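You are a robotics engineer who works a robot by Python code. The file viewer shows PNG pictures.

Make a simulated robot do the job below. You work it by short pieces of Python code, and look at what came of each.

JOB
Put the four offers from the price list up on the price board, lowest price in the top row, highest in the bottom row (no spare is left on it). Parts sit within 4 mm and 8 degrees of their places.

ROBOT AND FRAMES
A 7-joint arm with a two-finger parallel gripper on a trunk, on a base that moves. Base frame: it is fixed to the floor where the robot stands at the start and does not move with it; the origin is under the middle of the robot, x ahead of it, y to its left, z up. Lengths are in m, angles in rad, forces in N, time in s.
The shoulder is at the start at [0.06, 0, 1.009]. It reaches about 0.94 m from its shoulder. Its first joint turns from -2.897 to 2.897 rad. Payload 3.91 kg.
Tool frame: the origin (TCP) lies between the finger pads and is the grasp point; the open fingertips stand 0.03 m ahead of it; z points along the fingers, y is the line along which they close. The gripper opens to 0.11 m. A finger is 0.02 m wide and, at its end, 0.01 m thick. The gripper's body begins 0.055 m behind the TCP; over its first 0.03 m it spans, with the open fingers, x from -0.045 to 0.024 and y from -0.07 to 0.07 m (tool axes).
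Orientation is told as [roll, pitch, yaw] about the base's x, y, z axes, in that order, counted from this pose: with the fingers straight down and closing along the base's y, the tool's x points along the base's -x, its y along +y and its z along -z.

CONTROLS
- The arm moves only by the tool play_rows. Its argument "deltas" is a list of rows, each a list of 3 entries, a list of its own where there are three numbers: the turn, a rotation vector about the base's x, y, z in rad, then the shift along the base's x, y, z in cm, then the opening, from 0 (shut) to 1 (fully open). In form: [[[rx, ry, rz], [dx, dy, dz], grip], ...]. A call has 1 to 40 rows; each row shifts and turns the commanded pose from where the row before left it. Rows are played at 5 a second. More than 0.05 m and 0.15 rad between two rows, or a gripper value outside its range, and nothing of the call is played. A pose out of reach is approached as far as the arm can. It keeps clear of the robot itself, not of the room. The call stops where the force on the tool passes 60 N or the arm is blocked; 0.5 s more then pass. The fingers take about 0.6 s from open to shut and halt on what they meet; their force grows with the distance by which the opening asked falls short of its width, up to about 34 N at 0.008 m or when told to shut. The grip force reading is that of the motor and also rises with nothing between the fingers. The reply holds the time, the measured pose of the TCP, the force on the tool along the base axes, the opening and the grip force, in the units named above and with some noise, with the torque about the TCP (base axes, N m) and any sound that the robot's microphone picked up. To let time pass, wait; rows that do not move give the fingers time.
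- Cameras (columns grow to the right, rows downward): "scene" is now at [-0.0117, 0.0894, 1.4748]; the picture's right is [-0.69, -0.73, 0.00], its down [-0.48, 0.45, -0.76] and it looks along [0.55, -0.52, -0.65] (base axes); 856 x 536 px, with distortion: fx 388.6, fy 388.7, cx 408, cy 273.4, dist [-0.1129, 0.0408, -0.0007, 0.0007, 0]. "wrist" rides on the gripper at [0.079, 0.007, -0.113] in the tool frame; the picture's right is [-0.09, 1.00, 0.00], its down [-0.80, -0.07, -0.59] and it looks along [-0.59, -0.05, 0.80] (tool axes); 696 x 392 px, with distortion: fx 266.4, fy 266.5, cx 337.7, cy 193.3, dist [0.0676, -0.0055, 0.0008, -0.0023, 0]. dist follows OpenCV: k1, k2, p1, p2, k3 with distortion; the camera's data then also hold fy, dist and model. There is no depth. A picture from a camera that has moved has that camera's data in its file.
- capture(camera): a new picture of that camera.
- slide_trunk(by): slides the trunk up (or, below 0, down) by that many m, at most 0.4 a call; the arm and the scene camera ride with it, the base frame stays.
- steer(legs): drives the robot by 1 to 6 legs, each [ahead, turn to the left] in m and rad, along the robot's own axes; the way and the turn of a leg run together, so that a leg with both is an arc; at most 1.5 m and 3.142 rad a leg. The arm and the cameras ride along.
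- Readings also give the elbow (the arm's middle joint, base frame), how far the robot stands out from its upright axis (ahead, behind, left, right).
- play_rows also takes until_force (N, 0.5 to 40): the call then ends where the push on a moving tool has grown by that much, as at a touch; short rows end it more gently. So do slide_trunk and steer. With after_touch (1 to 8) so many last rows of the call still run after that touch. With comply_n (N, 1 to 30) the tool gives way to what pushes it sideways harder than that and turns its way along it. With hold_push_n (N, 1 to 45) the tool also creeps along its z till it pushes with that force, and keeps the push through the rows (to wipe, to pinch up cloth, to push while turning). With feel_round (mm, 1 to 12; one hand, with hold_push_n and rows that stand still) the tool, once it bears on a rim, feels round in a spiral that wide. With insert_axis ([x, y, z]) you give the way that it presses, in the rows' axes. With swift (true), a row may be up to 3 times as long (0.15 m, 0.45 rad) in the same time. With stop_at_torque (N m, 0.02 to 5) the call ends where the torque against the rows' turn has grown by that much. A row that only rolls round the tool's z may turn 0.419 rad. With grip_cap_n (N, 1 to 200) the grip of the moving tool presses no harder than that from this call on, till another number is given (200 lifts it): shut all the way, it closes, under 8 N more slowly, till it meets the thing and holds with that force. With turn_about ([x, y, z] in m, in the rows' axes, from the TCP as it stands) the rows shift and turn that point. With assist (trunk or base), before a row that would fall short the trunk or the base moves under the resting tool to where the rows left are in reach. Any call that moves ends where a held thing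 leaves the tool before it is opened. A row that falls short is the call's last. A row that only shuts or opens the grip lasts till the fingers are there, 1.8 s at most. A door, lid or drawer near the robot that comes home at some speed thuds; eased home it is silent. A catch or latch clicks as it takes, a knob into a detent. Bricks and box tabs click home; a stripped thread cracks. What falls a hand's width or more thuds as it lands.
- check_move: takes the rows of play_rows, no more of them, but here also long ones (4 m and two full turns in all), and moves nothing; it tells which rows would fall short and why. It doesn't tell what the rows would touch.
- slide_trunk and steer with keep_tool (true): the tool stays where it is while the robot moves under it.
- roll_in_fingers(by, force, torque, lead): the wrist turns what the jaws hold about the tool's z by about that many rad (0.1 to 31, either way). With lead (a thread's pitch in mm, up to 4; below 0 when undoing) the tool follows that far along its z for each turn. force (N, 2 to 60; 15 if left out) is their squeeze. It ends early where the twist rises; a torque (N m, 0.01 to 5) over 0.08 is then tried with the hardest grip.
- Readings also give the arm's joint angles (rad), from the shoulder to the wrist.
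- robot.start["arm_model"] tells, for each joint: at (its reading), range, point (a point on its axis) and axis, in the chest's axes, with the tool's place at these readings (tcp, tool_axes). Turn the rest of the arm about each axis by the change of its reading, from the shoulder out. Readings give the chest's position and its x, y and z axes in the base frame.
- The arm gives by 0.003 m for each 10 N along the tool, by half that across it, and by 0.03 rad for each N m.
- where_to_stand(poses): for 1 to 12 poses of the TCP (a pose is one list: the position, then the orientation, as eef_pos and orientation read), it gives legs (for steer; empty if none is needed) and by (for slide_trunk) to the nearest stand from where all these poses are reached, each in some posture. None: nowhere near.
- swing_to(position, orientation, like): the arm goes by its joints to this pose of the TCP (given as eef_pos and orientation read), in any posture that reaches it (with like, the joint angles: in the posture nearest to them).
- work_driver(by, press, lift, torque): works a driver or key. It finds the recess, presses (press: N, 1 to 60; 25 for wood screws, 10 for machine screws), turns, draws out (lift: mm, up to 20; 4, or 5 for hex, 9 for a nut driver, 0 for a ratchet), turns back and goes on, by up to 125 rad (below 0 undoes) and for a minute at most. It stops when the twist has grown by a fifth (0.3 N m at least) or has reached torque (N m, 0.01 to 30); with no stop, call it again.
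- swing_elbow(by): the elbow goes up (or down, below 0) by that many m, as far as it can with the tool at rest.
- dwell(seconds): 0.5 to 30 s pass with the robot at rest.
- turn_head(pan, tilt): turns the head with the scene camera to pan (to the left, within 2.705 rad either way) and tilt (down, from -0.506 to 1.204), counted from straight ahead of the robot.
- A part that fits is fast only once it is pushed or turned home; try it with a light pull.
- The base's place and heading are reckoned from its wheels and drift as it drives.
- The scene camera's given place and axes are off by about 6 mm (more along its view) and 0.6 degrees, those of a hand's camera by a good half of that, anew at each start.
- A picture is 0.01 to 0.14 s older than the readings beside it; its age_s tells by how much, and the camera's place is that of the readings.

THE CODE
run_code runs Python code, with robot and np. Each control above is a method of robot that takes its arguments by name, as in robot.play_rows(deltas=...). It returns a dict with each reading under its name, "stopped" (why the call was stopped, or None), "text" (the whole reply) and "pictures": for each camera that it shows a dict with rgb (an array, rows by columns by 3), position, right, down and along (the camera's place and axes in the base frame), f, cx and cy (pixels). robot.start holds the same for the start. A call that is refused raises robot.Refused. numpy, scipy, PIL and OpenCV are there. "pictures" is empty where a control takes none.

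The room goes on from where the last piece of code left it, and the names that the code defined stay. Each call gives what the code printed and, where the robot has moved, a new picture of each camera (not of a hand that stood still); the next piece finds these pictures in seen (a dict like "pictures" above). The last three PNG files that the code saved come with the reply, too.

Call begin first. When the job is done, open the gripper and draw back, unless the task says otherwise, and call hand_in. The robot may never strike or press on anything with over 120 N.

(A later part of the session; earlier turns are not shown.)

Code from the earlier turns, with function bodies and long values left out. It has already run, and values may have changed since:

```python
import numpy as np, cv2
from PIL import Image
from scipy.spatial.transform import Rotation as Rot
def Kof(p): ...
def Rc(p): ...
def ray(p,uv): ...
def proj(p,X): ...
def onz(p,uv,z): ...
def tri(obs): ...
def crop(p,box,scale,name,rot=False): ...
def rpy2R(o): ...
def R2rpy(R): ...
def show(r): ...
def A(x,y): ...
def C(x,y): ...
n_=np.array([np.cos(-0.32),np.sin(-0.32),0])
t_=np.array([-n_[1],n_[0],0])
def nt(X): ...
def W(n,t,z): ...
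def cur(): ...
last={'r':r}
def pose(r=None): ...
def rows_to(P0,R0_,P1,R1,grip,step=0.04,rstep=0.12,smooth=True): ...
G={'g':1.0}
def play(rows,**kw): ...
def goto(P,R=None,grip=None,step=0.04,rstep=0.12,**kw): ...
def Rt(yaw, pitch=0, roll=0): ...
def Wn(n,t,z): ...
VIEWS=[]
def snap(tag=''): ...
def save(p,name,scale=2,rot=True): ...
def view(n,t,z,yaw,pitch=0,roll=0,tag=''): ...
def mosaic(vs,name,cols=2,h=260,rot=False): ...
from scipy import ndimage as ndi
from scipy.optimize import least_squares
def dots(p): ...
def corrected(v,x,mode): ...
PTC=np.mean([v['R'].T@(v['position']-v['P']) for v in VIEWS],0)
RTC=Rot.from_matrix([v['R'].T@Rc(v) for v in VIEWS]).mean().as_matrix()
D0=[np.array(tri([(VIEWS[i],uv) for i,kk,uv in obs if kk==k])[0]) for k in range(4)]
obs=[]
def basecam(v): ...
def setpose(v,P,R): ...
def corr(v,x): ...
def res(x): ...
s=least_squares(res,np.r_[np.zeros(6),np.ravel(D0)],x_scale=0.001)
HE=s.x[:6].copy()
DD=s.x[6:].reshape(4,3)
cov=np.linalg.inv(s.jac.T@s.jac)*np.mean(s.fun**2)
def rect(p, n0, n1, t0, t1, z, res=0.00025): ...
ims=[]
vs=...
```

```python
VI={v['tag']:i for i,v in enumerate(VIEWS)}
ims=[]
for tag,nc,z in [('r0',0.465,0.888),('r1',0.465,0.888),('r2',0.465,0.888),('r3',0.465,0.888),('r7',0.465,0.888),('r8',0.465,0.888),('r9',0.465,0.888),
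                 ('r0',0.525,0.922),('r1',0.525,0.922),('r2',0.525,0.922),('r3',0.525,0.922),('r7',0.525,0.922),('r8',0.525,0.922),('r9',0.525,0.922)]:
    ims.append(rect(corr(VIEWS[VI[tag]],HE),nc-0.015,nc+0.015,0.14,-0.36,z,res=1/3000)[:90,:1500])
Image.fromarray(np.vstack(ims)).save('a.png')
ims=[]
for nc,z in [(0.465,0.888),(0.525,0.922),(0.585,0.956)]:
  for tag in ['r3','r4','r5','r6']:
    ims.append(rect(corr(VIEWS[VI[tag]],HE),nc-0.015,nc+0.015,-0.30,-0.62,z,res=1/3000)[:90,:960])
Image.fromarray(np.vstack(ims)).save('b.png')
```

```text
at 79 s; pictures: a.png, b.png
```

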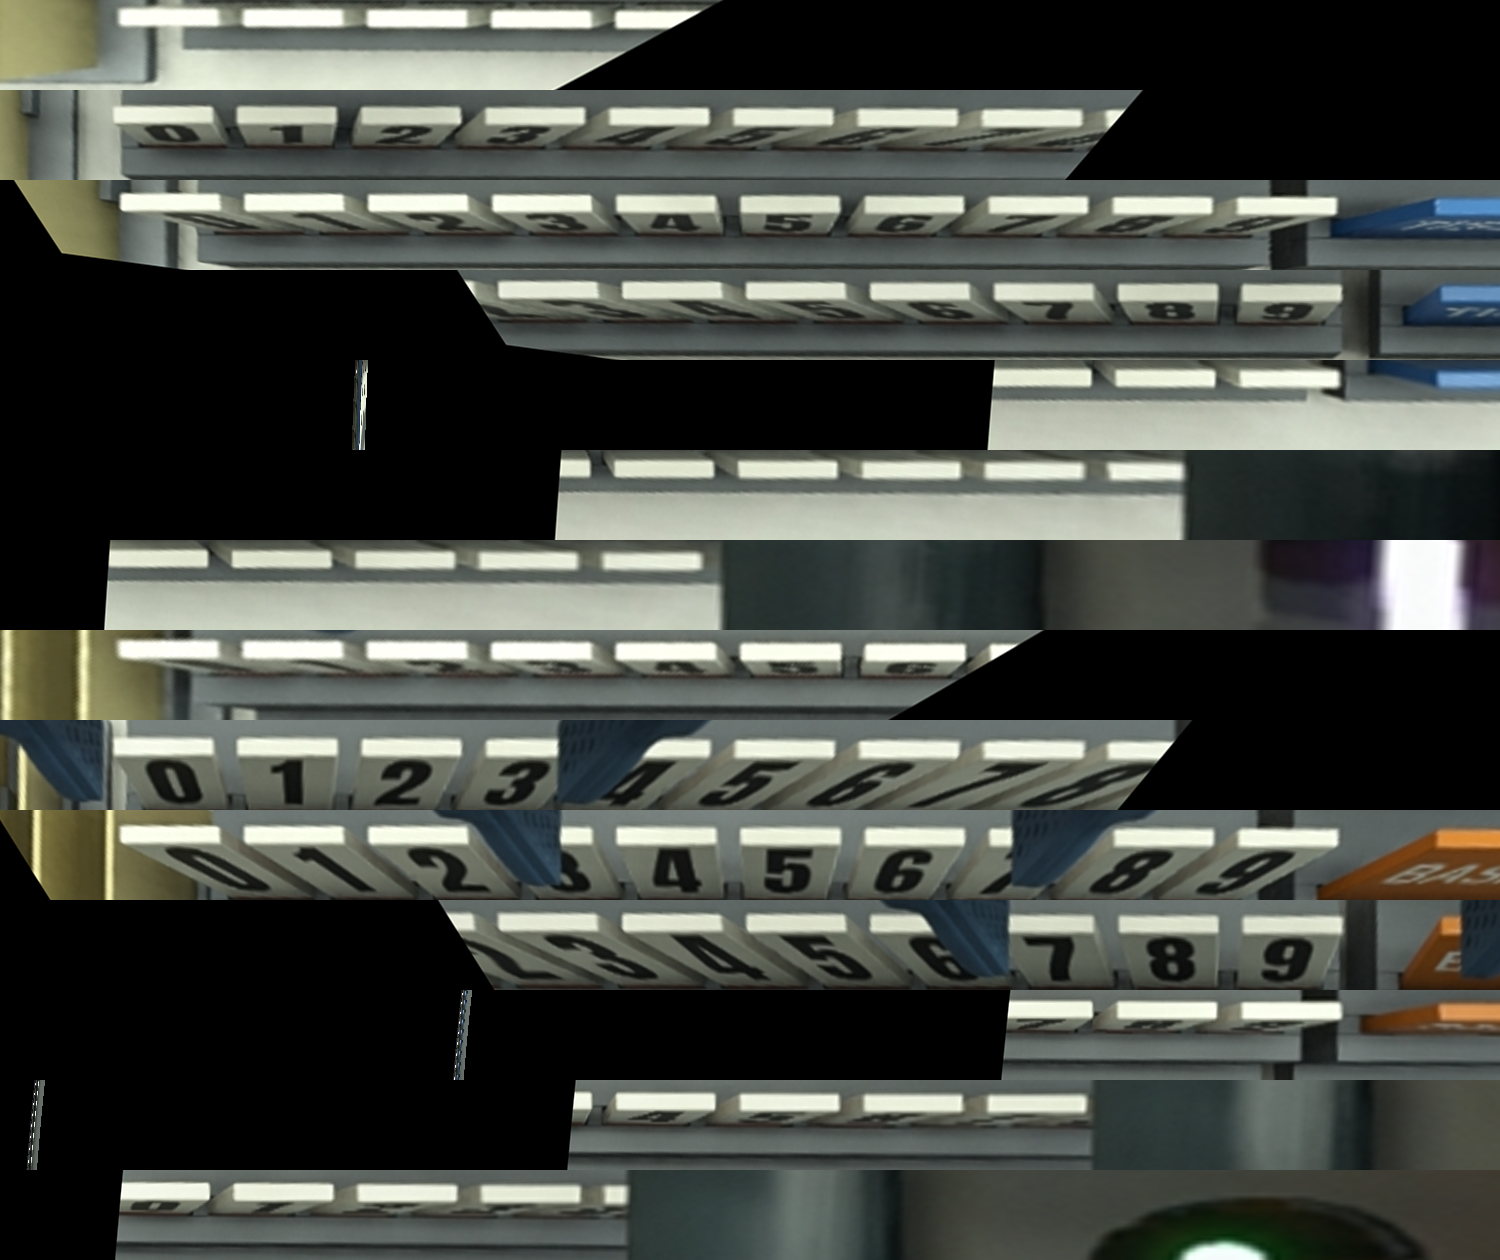

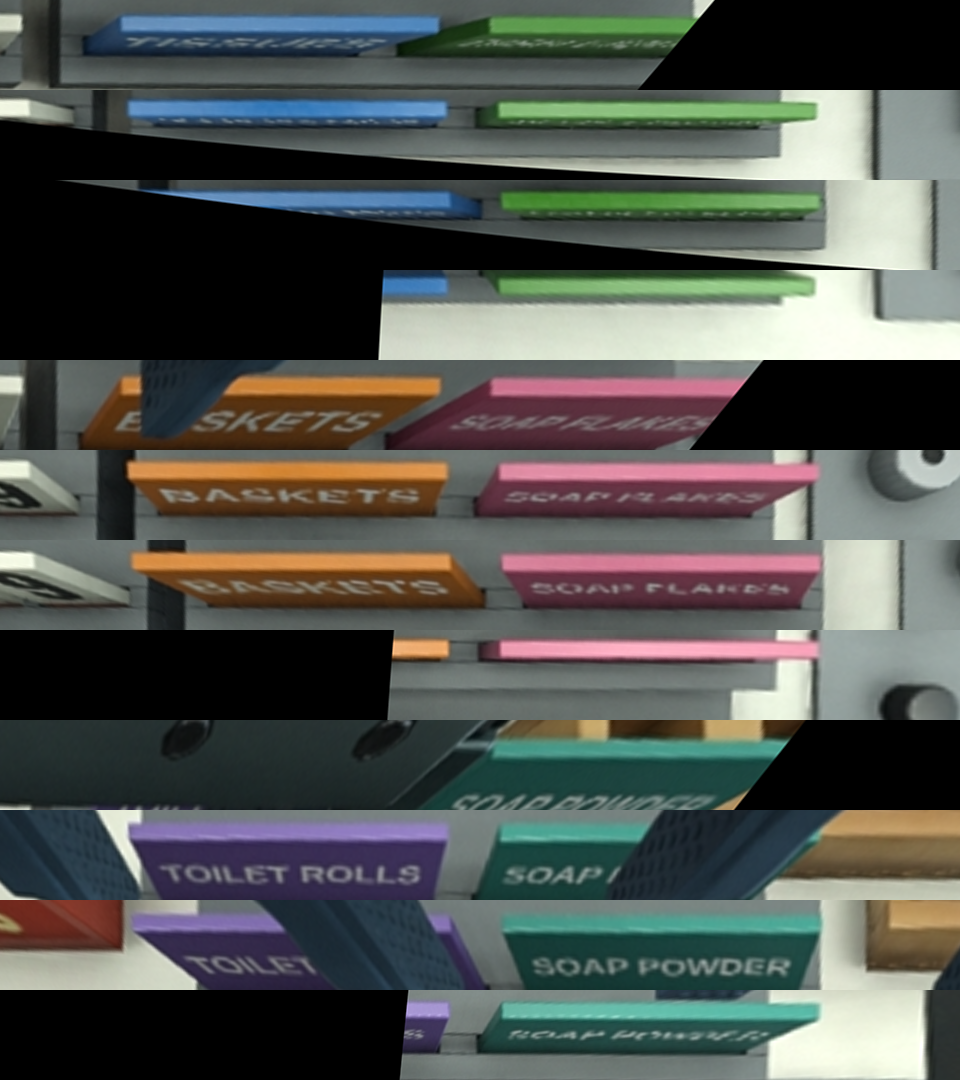

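```python
import pickle
# gripper mask (open fingers)
def gmask(gap_open=True):
    m=np.zeros((392,696),np.uint8)
    cv2.fillPoly(m,[np.array([(0,391),(0,300),(95,280),(140,222),(545,203),(580,260),(695,330),(695,391)])],1)
    cv2.fillPoly(m,[np.array([(148,232),(193,170),(210,166),(222,145),(246,142),(256,172),(228,232)])],1)
    cv2.fillPoly(m,[np.array([(425,160),(430,128),(454,126),(470,149),(486,152),(540,215),(455,220)])],1)
    return m
GM=gmask()
def sample(p,X,chan):
    uv=proj(p,X.reshape(-1,3)).reshape(-1,2)
    c=(X.reshape(-1,3)-p['position'])@Rc(p)
    ok=(uv[:,0]>3)&(uv[:,0]<692)&(uv[:,1]>2)&(uv[:,1]<388)&(c[:,2]>0.03)&(np.hypot(c[:,0],c[:,1])<1.6*c[:,2])
    m=p.get('mask',GM)
    ui=np.clip(uv.round().astype(int),0,[695,391]); ok&=m[ui[:,1],ui[:,0]]==0
    val=ndi.map_coordinates(chan,[uv[:,1],uv[:,0]],order=1,mode='nearest')
    return val.reshape(X.shape[:-1]),ok.reshape(X.shape[:-1])
def findrect(p,C,L,Wd,sign,chan,yaw=0,srch=0.003):
    # horizontal rectangle, centre C, length L along t, width Wd along n; sign=+1: brighter inside
    nn=np.cos(yaw)*n_+np.sin(yaw)*t_; tt=-np.sin(yaw)*n_+np.cos(yaw)*t_
    C=np.array(C,float); h=0.0001; out=[]
    for ax,oth,half,ohalf in [(nn,tt,Wd/2,L/2*0.8),(tt,nn,L/2,Wd/2*0.45)]:
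        s=np.arange(-half-srch-0.002,half+srch+0.002,h); o=np.linspace(-ohalf,ohalf,25 if ax is nn else 5)
        X=C+s[:,None,None]*ax+o[None,:,None]*oth
        val,ok=sample(p,X,chan)
        e=np.abs(np.abs(s)-half)<srch+0.0005
        if ok[e].mean()<0.995: return None
        g=sign*ndi.gaussian_filter1d(val.mean(1),4,order=1)
        k=int(round(2*half/h)); i0=np.nonzero(np.abs(s+half)<=srch)[0]
        sc=np.minimum(g[i0],-g[i0+k])*2+(g[i0]-g[i0+k])*0.5; i=i0[sc.argmax()]
        ed=[]
        for j,sg in [(i,1),(i+k,-1)]:
            jj=np.arange(max(j-8,0),min(j+9,len(s))); m=jj[(sg*g[jj]).argmax()]
            if sg*g[m]<0.25: return None
            ed.append(s[m])
        C=C+ax*(ed[0]+ed[1])/2; out.append(ed[1]-ed[0])
    return C,out
SLOT_T=[0.0203,-0.0615,-0.1022,-0.155,-0.1959]
feats={}
for k in range(4):
    for j in range(5):
        feats[('S',k,j)]=dict(C=Wn(0.6778+0.05*k+(SLOT_T[j]+0.129)*0.005,SLOT_T[j],0.893+0.042*k),L=0.109 if j==0 else 0.0345,W=0.007,sign=-1)
for k in range(2):
    for j in range(10):
        feats[('D',k,j)]=dict(C=Wn(0.4725+0.06*k,0.0845-0.0412*j,0.885+0.034*k),L=0.033,W=0.0055,sign=1)
for k in range(3):
    for j in range(2):
        feats[('N',k,j)]=dict(C=Wn(0.4725+0.06*k,-0.396-0.124*j,0.885+0.034*k),L=0.106,W=0.0055,sign=1)
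def chanof(p,kind):
    im=p['rgb'].astype(float)
    if kind=='S': return im[...,0]
    if kind=='D': return im.mean(2)
    return im.max(2)
def observe(cams,keys,srch):
    ob=[]
    for i,p in cams.items():
        ch={k:chanof(p,k) for k in 'SDN'}
        for key in keys:
            f=feats[key]
            if np.linalg.norm(f['C']-p['position'])>0.42: continue
            if key[0]=='S' and p['position']@n_>f['C']@n_+0.03: continue
            o=findrect(p,f['C'],f['L'],f['W'],f['sign'],ch[key[0]],yaw=-0.004,srch=srch)
            if o is not None: ob.append((i,key,proj(p,o[0]),o[1],o[0]-f['C']))
    return ob
cams={i:corr(v,HE) for i,v in enumerate(VIEWS)}
OB=observe(cams,list(feats),0.003)
print(len(OB))
for kind in 'SDN':
    for long in (0,1):
        a=np.array([o[3] for o in OB if o[1][0]==kind and (feats[o[1]]['L']>0.05)==long])
        if len(a): print(kind,long,len(a),np.median(a,0),a.std(0))
for i in cams:
    a=np.array([[o[4]@n_,o[4]@t_] for o in OB if o[0]==i])
    if len(a): print(VIEWS[i]['tag'],len(a),(np.median(a,0)*1000).round(1),(a.std(0)*1000).round(1))
```

```text
code19:16: RuntimeWarning: invalid value encountered in cast
  ui=np.clip(uv.round().astype(int),0,[695,391]); ok&=m[ui[:,1],ui[:,0]]==0
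248
S 0 132 [0.0071 0.0349] [0.00038137 0.00034931]
S 1 15 [0.0071 0.1088] [0.00044989 0.00038099]
D 0 90 [0.0059 0.0337] [0.00015366 0.00038326]
N 1 11 [0.0055 0.1071] [0.00029486 0.00105853]
b0 13 [-1.2 -0.1] [0.1 0.3]
b1 12 [-0.2  0.3] [0.1 0.2]
b2 11 [-1.1  0.2] [0.2 0.3]
b3 13 [-1.7 -0. ] [0.2 0.2]
b4 14 [-1.1  0.8] [0.2 0.8]
b5 14 [-0.5  1.5] [0.5 0.5]
b6 8 [-0.8  1.1] [0.5 0.4]
b7 12 [-0.8 -0.4] [0.5 1. ]
b8 15 [-0.5  0.1] [0.1 0.2]
b9 13 [-1.2 -0.5] [0.7 0.8]
b10 10 [-0.7 -0.9] [0.7 0.3]
b11 10 [ 0.1 -0.5] [0.9 0.7]
b12 16 [-0.7 -1. ] [0.9 0.6]
r0 13 [ 1.  -0.3] [0.9 1.2]
r1 13 [-0.5 -0.9] [0.4 1.8]
r2 14 [ 0.3 -1.4] [0.4 1.8]
r3 12 [ 1.2 -1.7] [0.5 1.5]
r4 7 [ 1.7 -1. ] [0.5 1.8]
r5 4 [1.2 0.1] [0.3 0.3]
r6 2 [1.3 0.2] [0.2 0.9]
r7 1 [ 1.1 -3.7] [0. 0.]
r8 12 [ 0.3 -1.8] [1.  0.7]
r9 9 [0.3 0.8] [1.6 0.6]
at 79 s; pictures: none, as the robot has not moved
```

```python
import warnings; warnings.filterwarnings('ignore')
from scipy.sparse import lil_matrix
def fastproj(P,R,X,p):
    c=(X-P)@R; x=c[:,0]/c[:,2]; y=c[:,1]/c[:,2]; k1,k2,p1,p2,k3=p['dist']; r2=x*x+y*y
    f=1+k1*r2+k2*r2*r2
    return np.c_[p['f']*(x*f+2*p1*x*y+p2*(r2+2*x*x))+p['cx'],p['fy']*(y*f+p1*(r2+2*y*y)+2*p2*x*y)+p['cy']]
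def model(m):
    out={}
    n0,z0,yaw,dn,dz=m[:5]; ts=m[5:10]
    for k in range(4):
        for j in range(5):
            a=dn*k; b=ts[j]+0.129
            out[('S',k,j)]=Wn(n0+a*np.cos(yaw)-b*np.sin(yaw),-0.129+a*np.sin(yaw)+b*np.cos(yaw),z0+dz*k)
    n0,t0,z0,yaw,dn,dz,pt,tn0,pn=m[10:19]
    for k in range(3):
        for j in range(10):
            a=dn*k;b=-pt*j
            if k<2: out[('D',k,j)]=Wn(n0+a*np.cos(yaw)-b*np.sin(yaw),t0+a*np.sin(yaw)+b*np.cos(yaw),z0+dz*k)
            b=tn0-pn*j
            if j<2: out[('N',k,j)]=Wn(n0+a*np.cos(yaw)-b*np.sin(yaw),t0+a*np.sin(yaw)+b*np.cos(yaw),z0+dz*k)
    return out
M=np.r_[0.677,0.893,-0.005,0.05,0.042,SLOT_T,0.4725,0.0845,0.885,-0.005,0.06,0.034,0.0412,-0.48,0.124]
def BA(OB,M,HE):
    ids=sorted({o[0] for o in OB}); base={i:basecam(VIEWS[i]) for i in ids}
    byv={i:[o for o in OB if o[0]==i] for i in ids}
    def camof(i,he,d):
        P,R=base[i]; return P+R@he[:3]+d[:3], Rot.from_rotvec(d[3:]).as_matrix()@R@Rot.from_rotvec(he[3:]).as_matrix()
    def res(x):
        he=x[:6]; F=model(x[6:25]); out=[]
        for a,i in enumerate(ids):
            d=x[25+6*a:31+6*a]; P,R=camof(i,he,d)
            out.append(((fastproj(P,R,np.array([F[o[1]] for o in byv[i]]),VIEWS[i])-np.array([o[2] for o in byv[i]]))/0.25).ravel())
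        out.append((x[25:].reshape(-1,6)/[.0006,.0006,.0006,.001,.001,.001]).ravel())
        out.append(he/[.003,.003,.003,.006,.006,.006])
        return np.concatenate(out)
    s=least_squares(res,np.r_[HE,M,np.zeros(6*len(ids))],x_scale=0.001,loss='soft_l1',f_scale=2)
    nobs=2*len(OB); e=s.fun[:nobs]*0.25
    print('px rms',np.sqrt(np.mean(e**2)),'med',np.median(abs(e)),'view dev',s.x[25:].reshape(-1,6).std(0)*1000)
    sd=np.sqrt(np.diag(np.linalg.inv(s.jac.T@s.jac)))
    print('HE',(s.x[:6]*1000).round(1),(sd[:6]*1000).round(1)); print('M',s.x[6:25].round(4),(sd[6:25]*1000).round(1))
    cams={i:setpose(VIEWS[i],*camof(i,s.x[:6],s.x[25+6*a:31+6*a])) for a,i in enumerate(ids)}
    return s.x[6:25],s.x[:6],cams
for it in range(2):
    M,HE,cams=BA(OB,M,HE)
    for k,C in model(M).items(): feats[k]['C']=C
    OB=observe(cams,list(feats),0.0015); print(len(OB))
for key in feats:
    a=np.array([[o[4]@n_,o[4]@t_] for o in OB if o[1]==key])
    print(key,np.round([feats[key]['C']@n_,feats[key]['C']@t_,feats[key]['C'][2]],4),len(a),(np.median(a,0)*1000).round(1) if len(a) else '')
```

```text
px rms 0.11151141326382841 med 0.05686000592604046 view dev [0.38775539 0.24250967 0.27926369 0.35650368 0.35349476 0.52178747]
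HE [-0.8  2.1 -1.4 -1.3  5.8 -4.2] [0.2 1.2 1.6 0.7 0.7 0.7]
M [ 0.6776  0.8906  0.0013  0.0499  0.0421  0.0208 -0.0612 -0.1021 -0.155
 -0.196   0.4731  0.0865  0.8824  0.0011  0.0599  0.0351  0.042  -0.4822
  0.1246] [0.2 2.  0.9 0.1 0.1 0.2 0.2 0.2 0.2 0.2 0.3 0.3 2.  0.8 0.1 0.1 0.  0.4
 0.2]
260
px rms 0.10703871588376078 med 0.052618657290850024 view dev [0.35290656 0.25396348 0.28482235 0.31359171 0.35744544 0.46888013]
HE [-0.8  2.  -1.4 -1.4  6.  -4.3] [0.2 1.2 1.6 0.7 0.6 0.7]
M [ 0.6776  0.8904  0.0015  0.0499  0.0421  0.0208 -0.0612 -0.1022 -0.1551
 -0.1961  0.4729  0.0867  0.8821  0.0013  0.0599  0.0352  0.042  -0.4823
  0.1246] [0.2 2.  0.9 0.1 0.1 0.2 0.2 0.2 0.2 0.2 0.3 0.3 2.  0.8 0.1 0.1 0.  0.4
 0.2]
260
('S', 0, 0) [0.6774 0.0208 0.8904] 5 [ 0. -0.]
('S', 0, 1) [ 0.6775 -0.0612  0.8904] 8 [ 0. -0.]
('S', 0, 2) [ 0.6776 -0.1022  0.8904] 9 [ 0. -0.]
('S', 0, 3) [ 0.6777 -0.1551  0.8904] 8 [-0. -0.]
('S', 0, 4) [ 0.6777 -0.1961  0.8904] 8 [ 0. -0.]
('S', 1, 0) [0.7273 0.0209 0.9325] 6 [ 0. -0.]
('S', 1, 1) [ 0.7274 -0.0611  0.9325] 13 [-0.   0.1]
('S', 1, 2) [ 0.7275 -0.1021  0.9325] 13 [ 0. -0.]
('S', 1, 3) [ 0.7276 -0.155   0.9325] 13 [-0. -0.]
('S', 1, 4) [ 0.7276 -0.1961  0.9325] 10 [-0. -0.]
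('S', 2, 0) [0.7773 0.0209 0.9746] 4 [0. 0.]
('S', 2, 1) [ 0.7774 -0.061   0.9746] 11 [ 0. -0.]
('S', 2, 2) [ 0.7774 -0.1021  0.9746] 10 [ 0. -0.]
('S', 2, 3) [ 0.7775 -0.155   0.9746] 9 [-0.  0.]
('S', 2, 4) [ 0.7776 -0.196   0.9746] 7 [ 0.  -0.1]
('S', 3, 0) [0.8272 0.021  1.0167] 0 
('S', 3, 1) [ 0.8273 -0.061   1.0167] 5 [-0.  0.]
('S', 3, 2) [ 0.8274 -0.102   1.0167] 4 [-0.   0.2]
('S', 3, 3) [ 0.8274 -0.1549  1.0167] 5 [-0.  0.]
('S', 3, 4) [ 0.8275 -0.1959  1.0167] 4 [-0.  0.]
('D', 0, 0) [0.4729 0.0867 0.8821] 3 [0. 0.]
('D', 0, 1) [0.473  0.0446 0.8821] 4 [ 0. -0.]
('D', 0, 2) [0.473  0.0026 0.8821] 4 [-0.  0.]
('D', 0, 3) [ 0.4731 -0.0394  0.8821] 6 [-0. -0.]
('D', 0, 4) [ 0.4732 -0.0814  0.8821] 5 [-0. -0.]
('D', 0, 5) [ 0.4732 -0.1234  0.8821] 6 [0. 0.]
('D', 0, 6) [ 0.4733 -0.1654  0.8821] 6 [-0. -0.]
('D', 0, 7) [ 0.4733 -0.2074  0.8821] 5 [-0. -0.]
('D', 0, 8) [ 0.4734 -0.2494  0.8821] 3 [-0. -0.]
('D', 0, 9) [ 0.4734 -0.2914  0.8821] 3 [-0. -0.]
('D', 1, 0) [0.5328 0.0867 0.9173] 2 [-0. -0.]
('D', 1, 1) [0.5329 0.0447 0.9173] 4 [0.1 0.1]
('D', 1, 2) [0.5329 0.0027 0.9173] 5 [ 0.  -0.1]
('D', 1, 3) [ 0.533  -0.0393  0.9173] 5 [-0.1  0. ]
('D', 1, 4) [ 0.5331 -0.0813  0.9173] 6 [-0. -0.]
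('D', 1, 5) [ 0.5331 -0.1233  0.9173] 9 [-0. -0.]
('D', 1, 6) [ 0.5332 -0.1653  0.9173] 8 [-0.   0.1]
('D', 1, 7) [ 0.5332 -0.2073  0.9173] 4 [-0.  0.]
('D', 1, 8) [ 0.5333 -0.2493  0.9173] 3 [0.  0.1]
('D', 1, 9) [ 0.5333 -0.2914  0.9173] 5 [ 0. -0.]
('N', 0, 0) [ 0.4736 -0.3956  0.8821] 2 [0.1 0. ]
('N', 0, 1) [ 0.4737 -0.5202  0.8821] 3 [0.  0.6]
('N', 1, 0) [ 0.5335 -0.3956  0.9173] 2 [0.  0.1]
('N', 1, 1) [ 0.5336 -0.5201  0.9173] 3 [-0.1 -0.4]
('N', 2, 0) [ 0.5934 -0.3955  0.9524] 1 [-0.  -0.8]
('N', 2, 1) [ 0.5935 -0.5201  0.9524] 1 [0.  0.4]
at 79 s; pictures: none, as the robot has not moved
```

```python
def rectv(p,n,t0,t1,z0,z1,res=0.0002):
    ts=np.arange(t0,t1,-res); zs=np.arange(z1,z0,-res)
    T,Z=np.meshgrid(ts,zs)
    X=n*n_+T[...,None]*t_+Z[...,None]*np.array([0,0,1.])
    uv=proj(p,X.reshape(-1,3)).reshape(T.shape+(2,)).astype(np.float32)
    return cv2.remap(p['rgb'],uv[...,0],uv[...,1],cv2.INTER_CUBIC)
a=rectv(cams[VI['r2']],0.5331-0.003,-0.05,-0.20,0.86,0.93)[:350,:750]
b=rectv(cams[VI['r4']],0.5934-0.003,-0.32,-0.47,0.895,0.965)[:350,:750]
Image.fromarray(np.vstack([a,b])).save('a.png')
def toolcam(he=None):
    he=HE if he is None else he
    return setpose(VIEWS[0],PTC+RTC@he[:3],RTC@Rot.from_rotvec(he[3:]).as_matrix())
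def overlay(p,segs,box,scale,cam=None,col=(255,255,0)):
    cam=cam or p
    im=np.array(Image.fromarray(p['rgb']).crop(box).resize((int((box[2]-box[0])*scale),int((box[3]-box[1])*scale)),Image.BICUBIC))
    for sgm in segs:
        c=sgm[2] if len(sgm)>2 else col
        X=np.linspace(sgm[0],sgm[1],12); uv=(proj(cam,X)-box[:2]+0.5)*scale-0.5
        cv2.polylines(im,[np.round(uv*16).astype(np.int32)],False,c,1,cv2.LINE_AA,4)
    return im
def fingersegs(gap):
    segs=[]
    for s in (1,-1):
        y=s*gap/2
        c=[(0.01,y,0.03),(-0.01,y,0.03),(-0.01,y+s*0.01,0.03),(0.01,y+s*0.01,0.03)]
        segs+=[(c[0],c[1]),(c[3],c[0]),(c[0],(0.01,y,-0.03)),(c[1],(-0.01,y,-0.03)),(c[3],(0.01,y+s*0.01,0.0))]
    return segs
r=goto(Wn(0.58,0.0,1.03),Rt(-np.pi/2)); v0=snap('open')
G['g']=0.25; play([[[0,0,0],[0,0,0],0.25]]*3); v1=snap('q')
G['g']=0.0; play([[[0,0,0],[0,0,0],0.0]]*3); v2=snap('shut')
print(v0['gap'],v1['gap'],v2['gap'])
tc=toolcam()
Image.fromarray(overlay(v0,fingersegs(v0['gap']),(170,100,520,240),4,tc)).save('b.png')
Image.fromarray(np.hstack([overlay(v,fingersegs(v['gap']),(270,100,410,240),5,tc) for v in (v1,v2)])).save('c.png')
```

```text
0.1099 0.028 0.0
at 84 s; pictures: scene, wrist, a.png, b.png, c.png
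```

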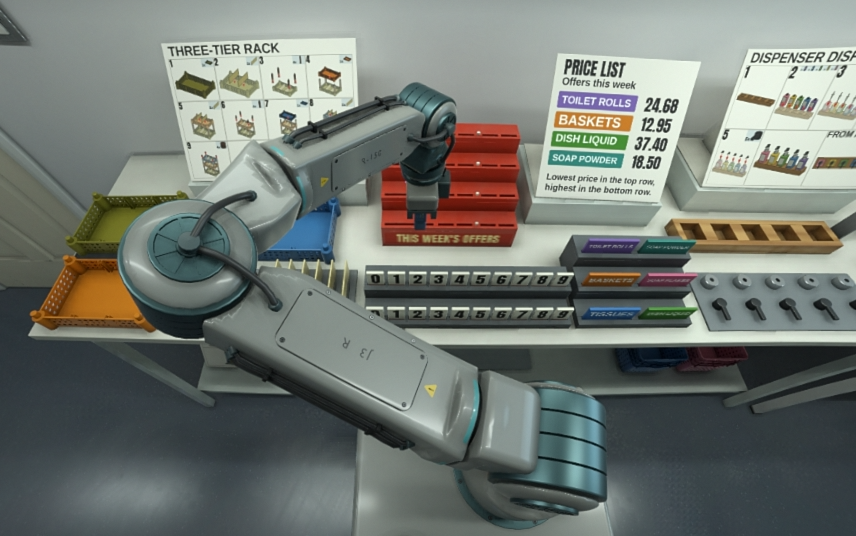

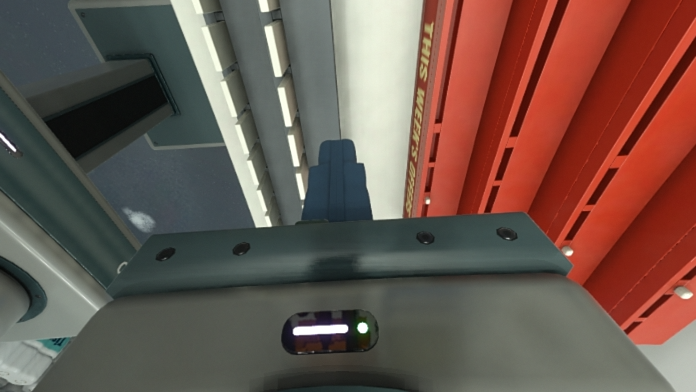

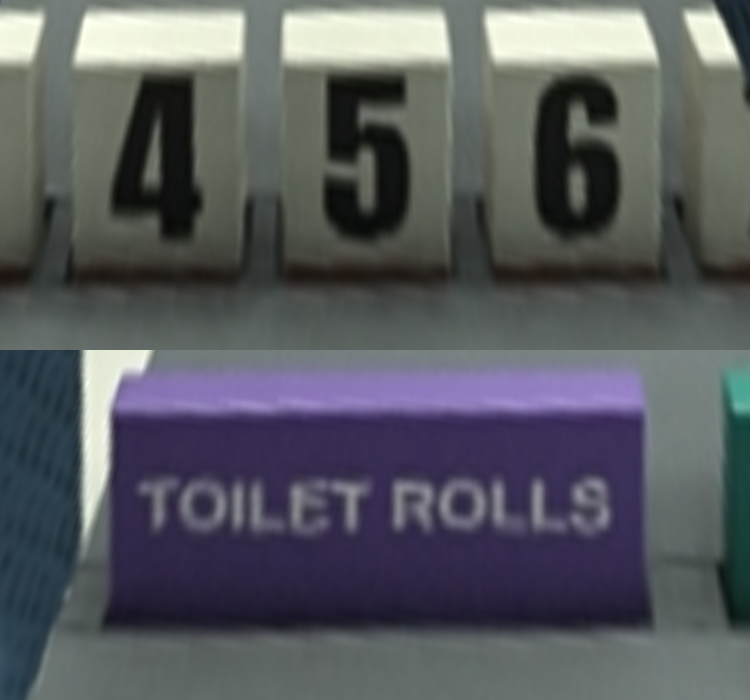

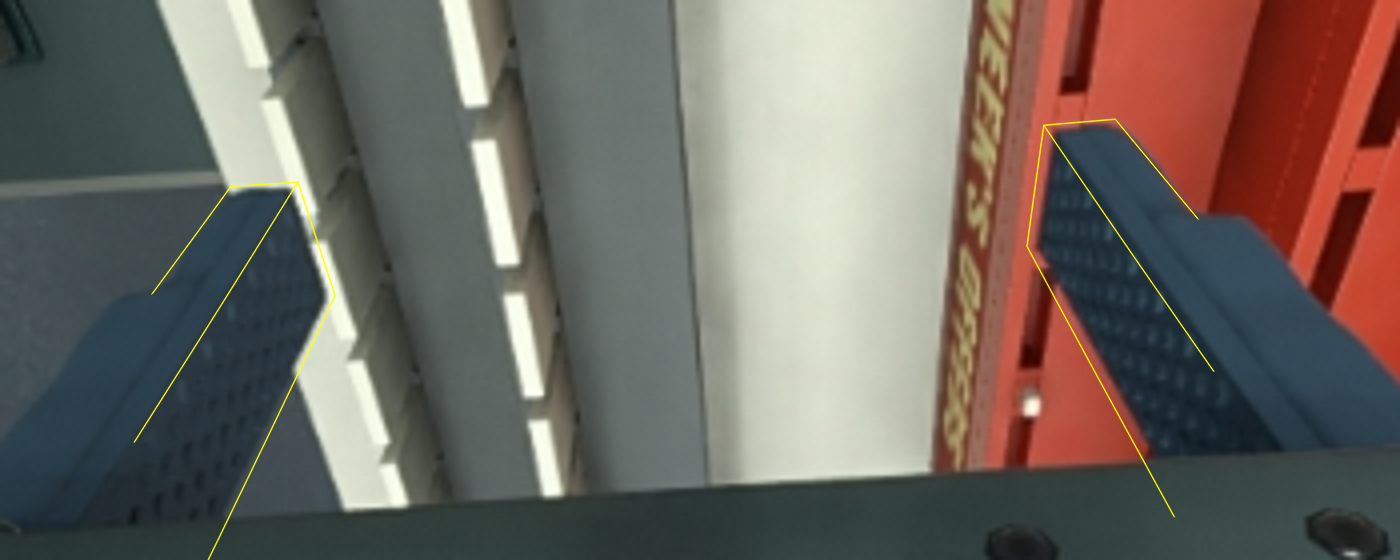

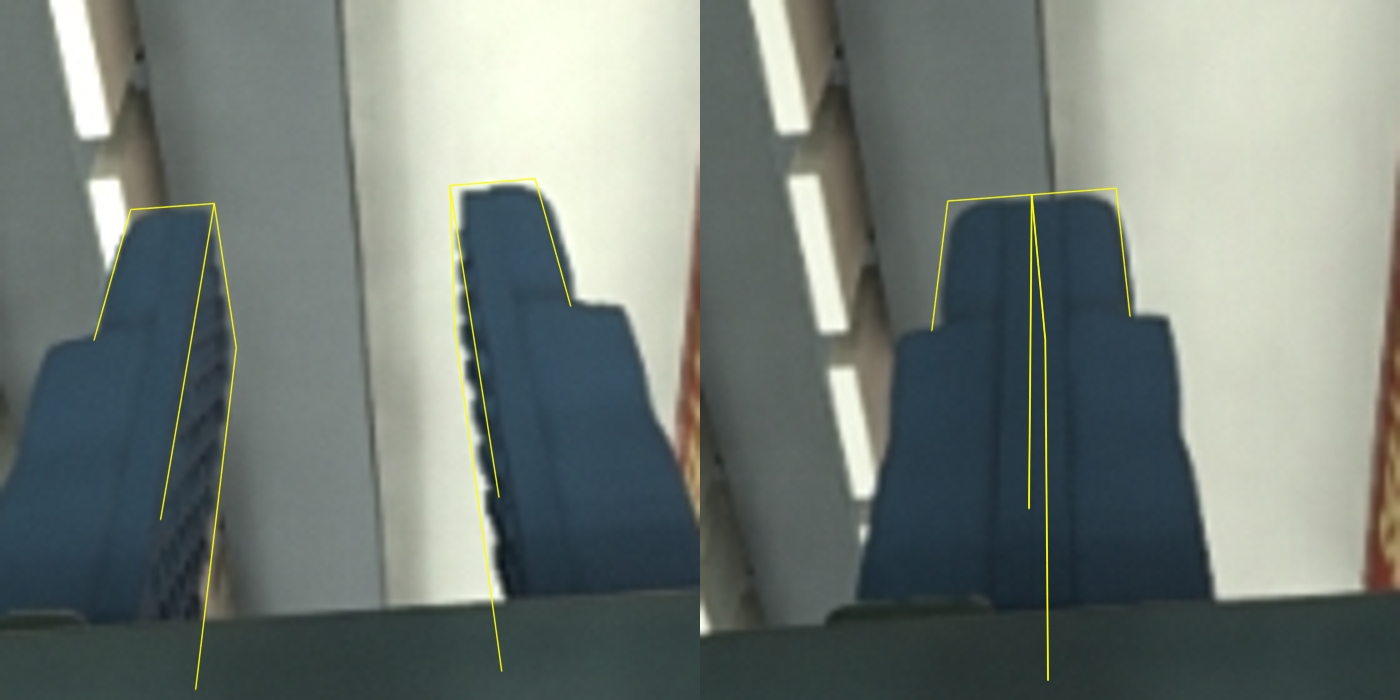

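```python
B=np.array([n_,t_,[0,0,1.]])   # world -> bench
def bf(X): return np.round(B@np.array(X),4)
PTC2=PTC+RTC@HE[:3]; RTC2=RTC@Rot.from_rotvec(HE[3:]).as_matrix()
TC=toolcam(); DY=0.0004  # finger centre along tool y as the camera sees it
for k,f in feats.items():
    f['on']=True; f['sig']=1.0
    if k[0]=='S': f['L']=0.1088 if k[2]==0 else 0.0349; f['W']=0.0071
    if k[0]=='D': f['L']=0.0337; f['W']=0.0059
    if k[0]=='N': f['L']=0.1070; f['W']=0.0057
    f['kind']=k[0]; f['yaw']=0.0014
HELD={'box':None}
def boxpts(x0,x1,y0,y1,z0,z1): return np.array([[x,y,z] for x in (x0,x1) for y in (y0,y1) for z in (z0,z1)])
def makemask(gap):
    m=np.zeros((392,696),np.uint8)
    cv2.fillPoly(m,[np.array([(0,391),(0,300),(95,280),(140,228),(250,222),(545,207),(580,260),(695,330),(695,391)])],1)
    bx=[]
    for s in (1,-1):
        bx+=[boxpts(-.0105,.0105,s*(gap/2-.001),s*(gap/2+.0105),-.002,.031),boxpts(-.0105,.0105,s*(gap/2-.001),s*(gap/2+.017),-.03,.003),boxpts(-.012,.012,s*(gap/2-.001),s*(gap/2+.022),-.06,-.02)]
    if HELD['box'] is not None: bx.append(boxpts(*HELD['box']))
    for b in bx: cv2.fillConvexPoly(m,cv2.convexHull(np.round(proj(TC,b)).astype(np.int32)),1)
    return cv2.dilate(m,np.ones((5,5),np.uint8))
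def boxes():
    out=[]
    for k in range(4):
        c=B@feats[('S',k,2)]['C']; out.append([[c[0]-0.008,-0.2205,0.8],[0.868,0.082,c[2]-0.001]])
    for k,f in feats.items():
        if f['on'] and f['sign']>0:
            c=B@f['C']; out.append([[c[0]-0.0035,c[1]-f['L']/2-0.0005,c[2]-0.05],[c[0]+0.0035,c[1]+f['L']/2+0.0005,c[2]-0.0012]])
    for k in range(4):
        c=B@feats[('S',k,2)]['C']; out.append([[c[0]-0.004,-0.133,c[2]-0.001],[c[0]+0.004,-0.125,c[2]+0.008]])
    return np.array(out)
def visible(P,X,bx):
    o=X@B.T; d=(B@P)-o; d=np.where(abs(d)<1e-9,1e-9,d)
    t1=(bx[None,:,0]-o[:,None])/d[:,None]; t2=(bx[None,:,1]-o[:,None])/d[:,None]
    lo=np.minimum(t1,t2).max(2); hi=np.maximum(t1,t2).min(2)
    return ~((hi>np.maximum(lo,0))&(lo<1)).any(1)
def edgelist(keys=None):
    E=[]
    for k,f in feats.items():
        if not f['on'] or f.get('skip') or (keys is not None and k not in keys): continue
        y=f['yaw']; nn=np.cos(y)*n_+np.sin(y)*t_; tt=-np.sin(y)*n_+np.cos(y)*t_
        m=int(round(f['L']/0.011)); seg=(f['L']-0.005)/m
        for s in (1,-1):
            for a in range(m): E.append((k,f['C']+s*nn*f['W']/2+tt*(a-(m-1)/2)*seg,s*nn,tt,seg/2))
            E.append((k,f['C']+s*tt*f['L']/2,s*tt,nn,f['W']*0.25))
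    return E
def measure_edges(p,P,R,srch,mask,keys=None,maxd=0.36):
    E=edgelist(keys); bx=boxes()
    X=np.array([e[1] for e in E]); N=np.array([e[2] for e in E]); T=np.array([e[3] for e in E]); H=np.array([e[4] for e in E])
    c=(X-P)@R; good=(c[:,2]>0.04)&(np.hypot(c[:,0],c[:,1])<1.35*c[:,2])&(np.linalg.norm(c,axis=1)<maxd)
    for a in (-1,1):
        for b in (-1,1):
            Y=X+a*N*0.0015+b*T*H[:,None]; good&=visible(P,Y,bx)
            uv=np.nan_to_num(fastproj(P,R,Y,p)).clip(-1e4,1e4); ui=np.clip(uv.round().astype(int),0,[695,391])
            good&=(uv[:,0]>3)&(uv[:,0]<692)&(uv[:,1]>3)&(mask[ui[:,1],ui[:,0]]==0)
    ch={k:chanof(p,k) for k in 'SDN'}; out=[]
    s=np.arange(-srch-0.0015,srch+0.00151,0.0001)
    for i in np.nonzero(good)[0]:
        f=feats[E[i][0]]
        Y=X[i]+s[:,None,None]*N[i]+np.linspace(-H[i],H[i],7)[None,:,None]*T[i]
        uv=fastproj(P,R,Y.reshape(-1,3),p)
        val=ndi.map_coordinates(ch[f['kind']],[uv[:,1],uv[:,0]],order=1,mode='nearest').reshape(len(s),7).mean(1)
        g=-f['sign']*ndi.gaussian_filter1d(val,4,order=1,mode='nearest')
        idx=np.nonzero(abs(s)<=srch)[0]; j=idx[g[idx].argmax()]
        if g[j]<0.8 or j in (idx[0],idx[-1]): continue
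        dj=(g[j-1]-g[j+1])/(2*(g[j-1]-2*g[j]+g[j+1]))
        off=s[j]+dj*0.0001
        q=fastproj(P,R,np.array([X[i]+off*N[i],X[i]+off*N[i]+T[i]*0.001,X[i]+(off+0.001)*N[i]]),p)
        tv=q[1]-q[0]; nv=np.array([-tv[1],tv[0]])/np.linalg.norm(tv); nv*=np.sign(nv@(q[2]-q[0]))
        out.append(dict(key=E[i][0],X=X[i],uv=q[0],nv=nv,w=min(1,g[j]/2.5)/f['sig'],off=off,N=N[i]))
    return out
def localize(p,verbose=True):
    P0,R0_=basecam(p); P0=P0+R0_@HE[:3]; R0_=R0_@Rot.from_rotvec(HE[3:]).as_matrix()
    mask=makemask(p['gap']); x=np.zeros(6)
    cam=lambda x:(P0+x[:3],Rot.from_rotvec(x[3:6]).as_matrix()@R0_)
    ob=[];e=np.zeros(1)
    for srch in (0.0025,0.0013):
        ob=measure_edges(p,*cam(x),srch,mask)
        if len(ob)<3: break
        X=np.array([o['X'] for o in ob]);U=np.array([o['uv'] for o in ob]);NV=np.array([o['nv'] for o in ob]);Wt=np.array([o['w'] for o in ob])
        def res(x): return np.r_[((fastproj(*cam(x),X,p)-U)*NV).sum(1)*Wt/0.3,x[:3]/0.0007,x[3:6]/0.0012]
        s=least_squares(res,x,x_scale=0.001,loss='cauchy',f_scale=1.5); x=s.x; e=s.fun[:len(ob)]*0.3
    P,R=cam(x); q=setpose(p,P,R)
    q['TR']=R@RTC2.T; q['TP']=P-q['TR']@PTC2+q['TR']@np.array([0,DY,0]); q['ob']=ob
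    if verbose:
        nt_=sum(abs(o['N']@t_)>0.9 for o in ob)
        print(f"loc {p['tag']}: edges {len(ob)} (t {nt_}) med {np.median(abs(e)):.2f}px shift {(B@x[:3]*1000).round(1)} tcp {bf(q['TP'])} read {bf(p['P'])}")
    return q
for tag in ['b5','b7','b12','r8','r9','r6','q']:
    localize([v for v in VIEWS if v['tag']==tag][0])
BYAW=0.0014
RL=Rt(-np.pi/2+BYAW); RR=Rt(np.pi/2+BYAW)
def rerr(q,R): return Rot.from_matrix(R@q['TR'].T).as_rotvec()
def servo(P,R,tol=0.0003,rtol=0.004,maxit=4,tag='',pt=np.zeros(3),verbose=True):
    # bring tool point pt to P with orientation R, as seen by the camera
    for it in range(maxit+1):
        q=localize(snap(tag),verbose=False)
        d=P-(q['TP']+q['TR']@pt); rv=rerr(q,R)
        if verbose: print(f"  {tag} it{it} edges {len(q['ob'])}/{sum(abs(o['N']@t_)>0.9 for o in q['ob'])} err mm {(B@d*1000).round(2)} mrad {(B@rv*1000).round(1)} read-vis {(B@(q['P']-q['TP'])*1000).round(1)}")
        db=B@d
        if (max(abs(db[:2]))<tol and abs(db[2])<0.001 and max(abs(rv))<rtol) or it==maxit: break
        dT=(P-R@pt)-q['TP']
        assert np.linalg.norm(dT)<0.012, dT
        play([[rv.tolist(),(dT*100).tolist(),G['g']]])
    return q
UP=np.array([0,0,1.])
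G['g']=0.22
goto(feats[('D',1,0)]['C']+UP*0.09,RL)
goto(feats[('D',1,0)]['C']+UP*0.045,RL,step=0.02)
q=servo(feats[('D',1,0)]['C']+UP*0.045,RL,tag='hover')
show(last['r'])
```

```text
loc b5: edges 82 (t 20) med 0.13px shift [-0.  -0.6  0.3] tcp [ 0.7397 -0.0993  1.1303] read [ 0.7402 -0.0993  1.1307]
loc b7: edges 105 (t 24) med 0.12px shift [ 0.7 -0.3  0.2] tcp [ 0.6992 -0.1496  1.0794] read [ 0.699  -0.15    1.0796]
loc b12: edges 133 (t 33) med 0.11px shift [ 0.6  0.2 -0.2] tcp [ 0.6785 -0.139   1.0703] read [ 0.6785 -0.1393  1.0704]
loc r8: edges 103 (t 28) med 0.10px shift [0.1 0.6 0.1] tcp [ 0.4991 -0.121   1.0006] read [ 0.4991 -0.1215  1.0003]
loc r9: edges 106 (t 22) med 0.15px shift [-0.2 -0.3  0.1] tcp [0.4993 0.0289 0.9958] read [0.4998 0.0289 0.9955]
loc r6: edges 61 (t 7) med 0.21px shift [-0.   0.3 -0.2] tcp [ 0.522  -0.5019  1.038 ] read [ 0.5218 -0.5029  1.0383]
loc q: edges 138 (t 27) med 0.13px shift [-0.2 -1.2 -0.8] tcp [0.5786 0.0015 1.0331] read [0.5782 0.0025 1.034 ]
  hover it0 edges 60/9 err mm [-0.33 -1.18  1.02] mrad [2.4 5.4 3.9] read-vis [-0.  -0.2 -0.6]
  hover it1 edges 59/8 err mm [-0.53 -0.2   0.02] mrad [ 3.5 -4.1  5. ] read-vis [-1.3  1.  -0.5]
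  hover it2 edges 56/8 err mm [-0.02  0.61  0.22] mrad [-6.  -3.9 -3.6] read-vis [-0.3 -0.   0.6]
  hover it3 edges 59/9 err mm [-0.05  0.1   0.65] mrad [-5.2  4.9 -4.3] read-vis [-0.3 -0.   0.7]
  hover it4 edges 60/9 err mm [-0.32 -0.68 -0.62] mrad [ 3.5 -4.   4.1] read-vis [ 0.5  0.6 -0.2]
{'stopped': None, 'clock': 91.1, 'eef_pos': [0.5343, -0.0843, 0.9627], 'orientation': [-0.004, -0.003, -1.894], 'contact_force': [-0.1, 0.5, -0.4], 'finger_gap': 0.0238, 'grip_force': 0.1, 'joint angles': [-1.56, 1.243, -1.477, 2.155, 1.335, 1.318, 1.03], 'elbow': [0.2862, 0.1518, 1.2492]}
at 91 s; pictures: scene, wrist
```

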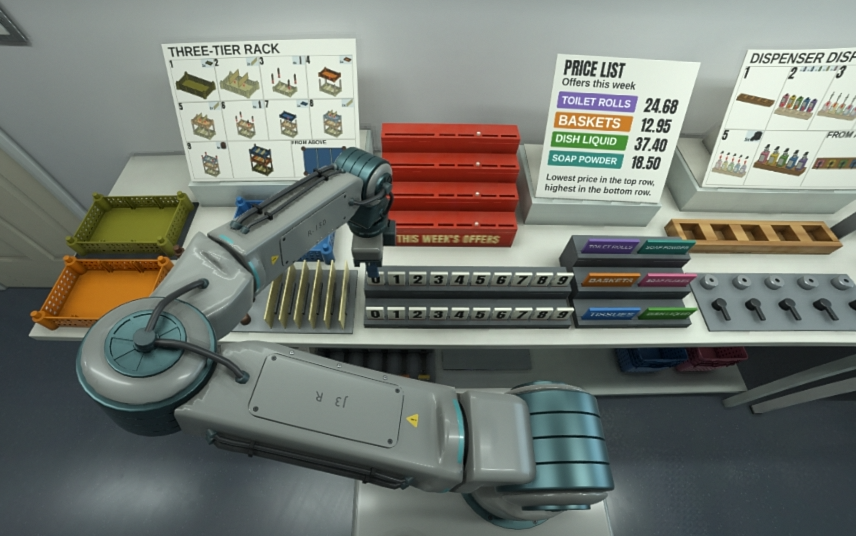

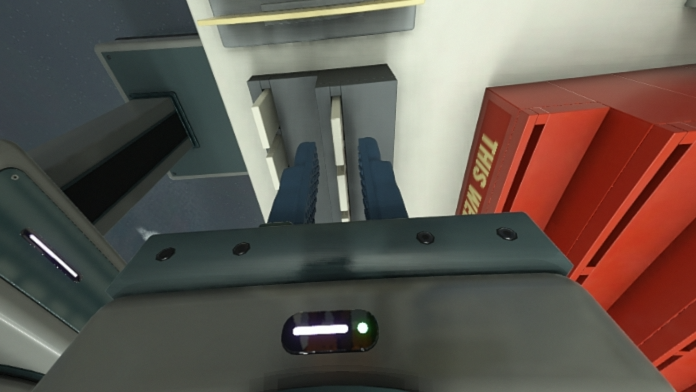

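```python
def rep(tag):
    q=localize(snap(tag),verbose=False)
    print(tag,(q['TP']*1000).round(2),(R2rpy(q['TR'])*1000).round(1),'read',(q['P']*1000).round(1),q['q']); return q
rep('0')
for i in range(8):
    play([[[0,0,0],[0.03,0,0],G['g']]]); rep('+x')
for i in range(8):
    play([[[0,0,0],[-0.03,0,0],G['g']]]); rep('-x')
```

```text
0 [533.59 -84.72 962.91] [   -4.     -3.6 -1893.9] read [534.3 -84.3 962.7] [-1.56, 1.243, -1.477, 2.155, 1.335, 1.318, 1.03]
+x [533.62 -84.69 962.87] [   -4.1    -4.4 -1894. ] read [534.3 -84.3 962.7] [-1.56, 1.243, -1.477, 2.155, 1.335, 1.318, 1.03]
+x [533.61 -84.76 962.82] [   -3.7    -3.7 -1893.9] read [534.3 -84.3 962.7] [-1.56, 1.243, -1.477, 2.155, 1.335, 1.318, 1.03]
+x [533.85 -84.31 962.69] [   -4.1    -3.4 -1894. ] read [534.5 -83.9 962.5] [-1.562, 1.243, -1.475, 2.154, 1.335, 1.318, 1.031]
+x [533.84 -84.3  962.66] [   -4.1    -3.5 -1893.9] read [534.5 -83.9 962.4] [-1.562, 1.243, -1.475, 2.154, 1.335, 1.318, 1.031]
+x [534.99 -84.36 962.49] [   -4.6    -4.9 -1894. ] read [534.8 -84.4 962.7] [-1.559, 1.243, -1.475, 2.15, 1.335, 1.318, 1.031]
+x [534.99 -84.39 962.54] [   -4.6    -4.2 -1894.3] read [534.8 -84.4 962.7] [-1.559, 1.243, -1.475, 2.15, 1.335, 1.318, 1.031]
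+x [535.   -84.39 962.55] [   -4.7    -4.3 -1894.3] read [534.8 -84.5 962.7] [-1.559, 1.243, -1.475, 2.15, 1.335, 1.318, 1.031]
+x [535.   -84.38 962.54] [   -4.6    -4.2 -1894.3] read [534.8 -84.4 962.7] [-1.559, 1.243, -1.475, 2.15, 1.335, 1.318, 1.031]
-x [535.08 -84.17 962.39] [   -4.5    -4.1 -1894.1] read [534.9 -84.2 962.6] [-1.559, 1.243, -1.473, 2.15, 1.335, 1.318, 1.031]
-x [535.11 -84.15 962.44] [   -4.7    -4.2 -1894.5] read [534.9 -84.2 962.6] [-1.559, 1.243, -1.473, 2.15, 1.335, 1.318, 1.031]
-x [535.11 -84.15 962.45] [   -4.7    -4.2 -1894.6] read [534.9 -84.2 962.6] [-1.559, 1.243, -1.473, 2.15, 1.335, 1.318, 1.031]
-x [535.11 -84.16 962.42] [   -4.6    -4.2 -1894.5] read [534.9 -84.2 962.6] [-1.559, 1.243, -1.473, 2.15, 1.335, 1.318, 1.031]
-x [533.76 -84.63 963.23] [   -3.8    -3.6 -1893.5] read [534.  -84.8 963.1] [-1.56, 1.241, -1.477, 2.154, 1.333, 1.318, 1.03]
-x [533.75 -84.69 963.16] [   -3.5    -3.6 -1893.4] read [534.  -84.9 963.1] [-1.56, 1.241, -1.477, 2.154, 1.333, 1.318, 1.03]
-x [534.01 -84.31 962.22] [   -4.8    -5.2 -1894.4] read [533.2 -84.3 962.6] [-1.56, 1.243, -1.473, 2.154, 1.337, 1.316, 1.03]
-x [533.95 -84.37 962.17] [   -4.4    -4.4 -1894.2] read [533.2 -84.3 962.6] [-1.56, 1.243, -1.473, 2.154, 1.335, 1.316, 1.03]
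at 105 s; pictures: scene, wrist
```

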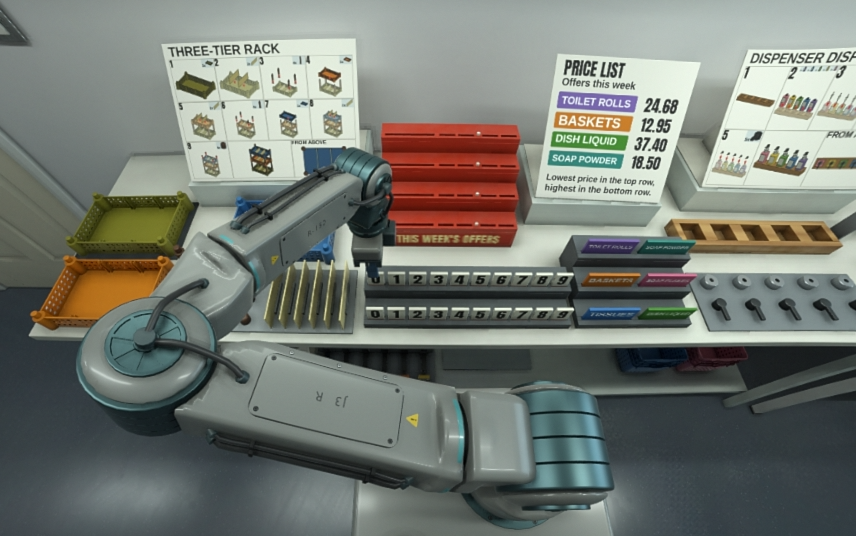

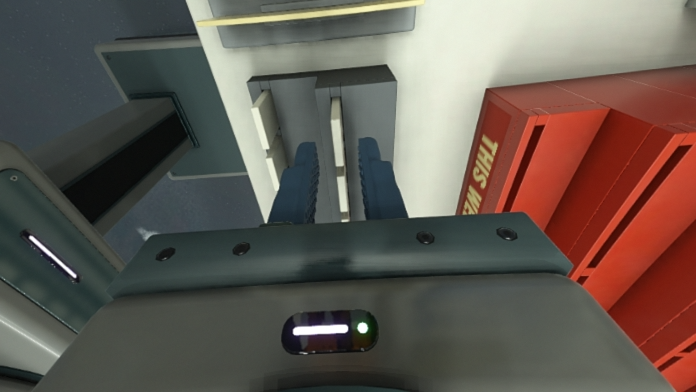

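```python
def servo(P,R,tol=0.0004,rtol=0.0065,maxit=5,tag='',pt=np.zeros(3),verbose=True,ztol=0.0012,gain=0.8):
    for it in range(maxit+1):
        q=localize(snap(tag),verbose=False)
        d=P-(q['TP']+q['TR']@pt); rv=rerr(q,R); db=B@d
        ok=max(abs(db[:2]))<tol and abs(db[2])<ztol and max(abs(rv))<rtol
        if verbose and (ok or it in(0,maxit) or verbose>1): print(f"  {tag} it{it} edges {len(q['ob'])}/{sum(abs(o['N']@t_)>0.9 for o in q['ob'])} err mm {(db*1000).round(2)} mrad {(B@rv*1000).round(1)} read-vis {(B@(q['P']-q['TP'])*1000).round(1)}")
        if ok or it==maxit: break
        rv=np.where(abs(rv)>=rtol,rv,0)
        dT=d-np.cross(rv,q['TR']@pt)
        assert np.linalg.norm(dT)<0.012, dT
        if np.linalg.norm(dT)<0.0012: dT=dT*gain
        play([[rv.tolist(),(dT*100).tolist(),G['g']]])
    q['err']=db; q['ok']=ok
    return q
def dz(d,step=0.01,lat=np.zeros(3),**kw):
    N=int(max(1,np.ceil(abs(d)/step)))
    return play([[[0,0,0],((UP*d+lat)*100/N).tolist(),G['g']]]*N,**kw)
def grip(g,n=3,**kw):
    G['g']=g; return play([[[0,0,0],[0,0,0],g]]*n,**kw)
key=('D',1,0); C=feats[key]['C']
q=servo(C+UP*0.045,RL,tag='hover')
r=dz(-0.040+q['err'][2],until_force=6); show(r)
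q=servo(C+UP*0.005,RL,tag='down'); qd=q
r=grip(0.0,n=5,grip_cap_n=20); show(r)
feats[key]['on']=False
HELD['box']=(-0.018,0.018,-0.004,0.004,0.003,0.065)
qg=localize(snap('gripped')); print(last['r']['mean force'] if 'mean force' in last['r'] else last['r']['text'])
print('tile top in tool',qg['TR'].T@(C-qg['TP']))
Image.fromarray(np.hstack([overlay(v,[],(250,40,420,240),4) for v in (qd,qg)])).save('a.png')
```

```text
hover it0 edges 59/9 err mm [-0.55 -1.18  0.03] mrad [ 4.4 -4.7  4.9] read-vis [-0.7 -0.2  0.4]
  hover it2 edges 59/8 err mm [ 0.34  0.04 -0.47] mrad [ 4.  -4.4  5.5] read-vis [ 0.3 -0.5  0.8]
{'stopped': None, 'clock': 109.2, 'eef_pos': [0.5319, -0.085, 0.9214], 'orientation': [-0.008, -0.005, -1.895], 'contact_force': [0.1, 1.1, -0.3], 'finger_gap': 0.0238, 'grip_force': 0.1, 'joint angles': [-1.541, 1.288, -1.393, 2.164, 1.421, 1.272, 1.002], 'elbow': [0.2945, 0.1522, 1.2287]}
  down it0 edges 29/7 err mm [ 0.44 -0.36 -0.42] mrad [ 3.1 -5.2  4.5] read-vis [-0.7 -0.3 -1.1]
  down it4 edges 30/6 err mm [ 0.24 -0.4  -0.36] mrad [5.4 3.2 5.3] read-vis [-0.5 -0.2  0.4]
{'stopped': None, 'clock': 115.6, 'eef_pos': [0.5321, -0.0848, 0.9231], 'orientation': [0.003, -0.006, -1.895], 'contact_force': [-0.5, 0.0, 0.0], 'finger_gap': 0.0049, 'grip_force': 20.5, 'joint angles': [-1.545, 1.288, -1.391, 2.168, 1.426, 1.262, 1.0], 'elbow': [0.294, 0.1529, 1.2269]}
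loc gripped: edges 27 (t 4) med 0.23px shift [-0.5 -0.3 -0.4] tcp [0.5329 0.087  0.9224] read [0.5318 0.0869 0.9231]
[0.21, -0.32, 0.71]
tile top in tool [-2.47763870e-04 -4.46537607e-05  5.11307866e-03]
at 116 s; pictures: scene, wrist, a.png
```

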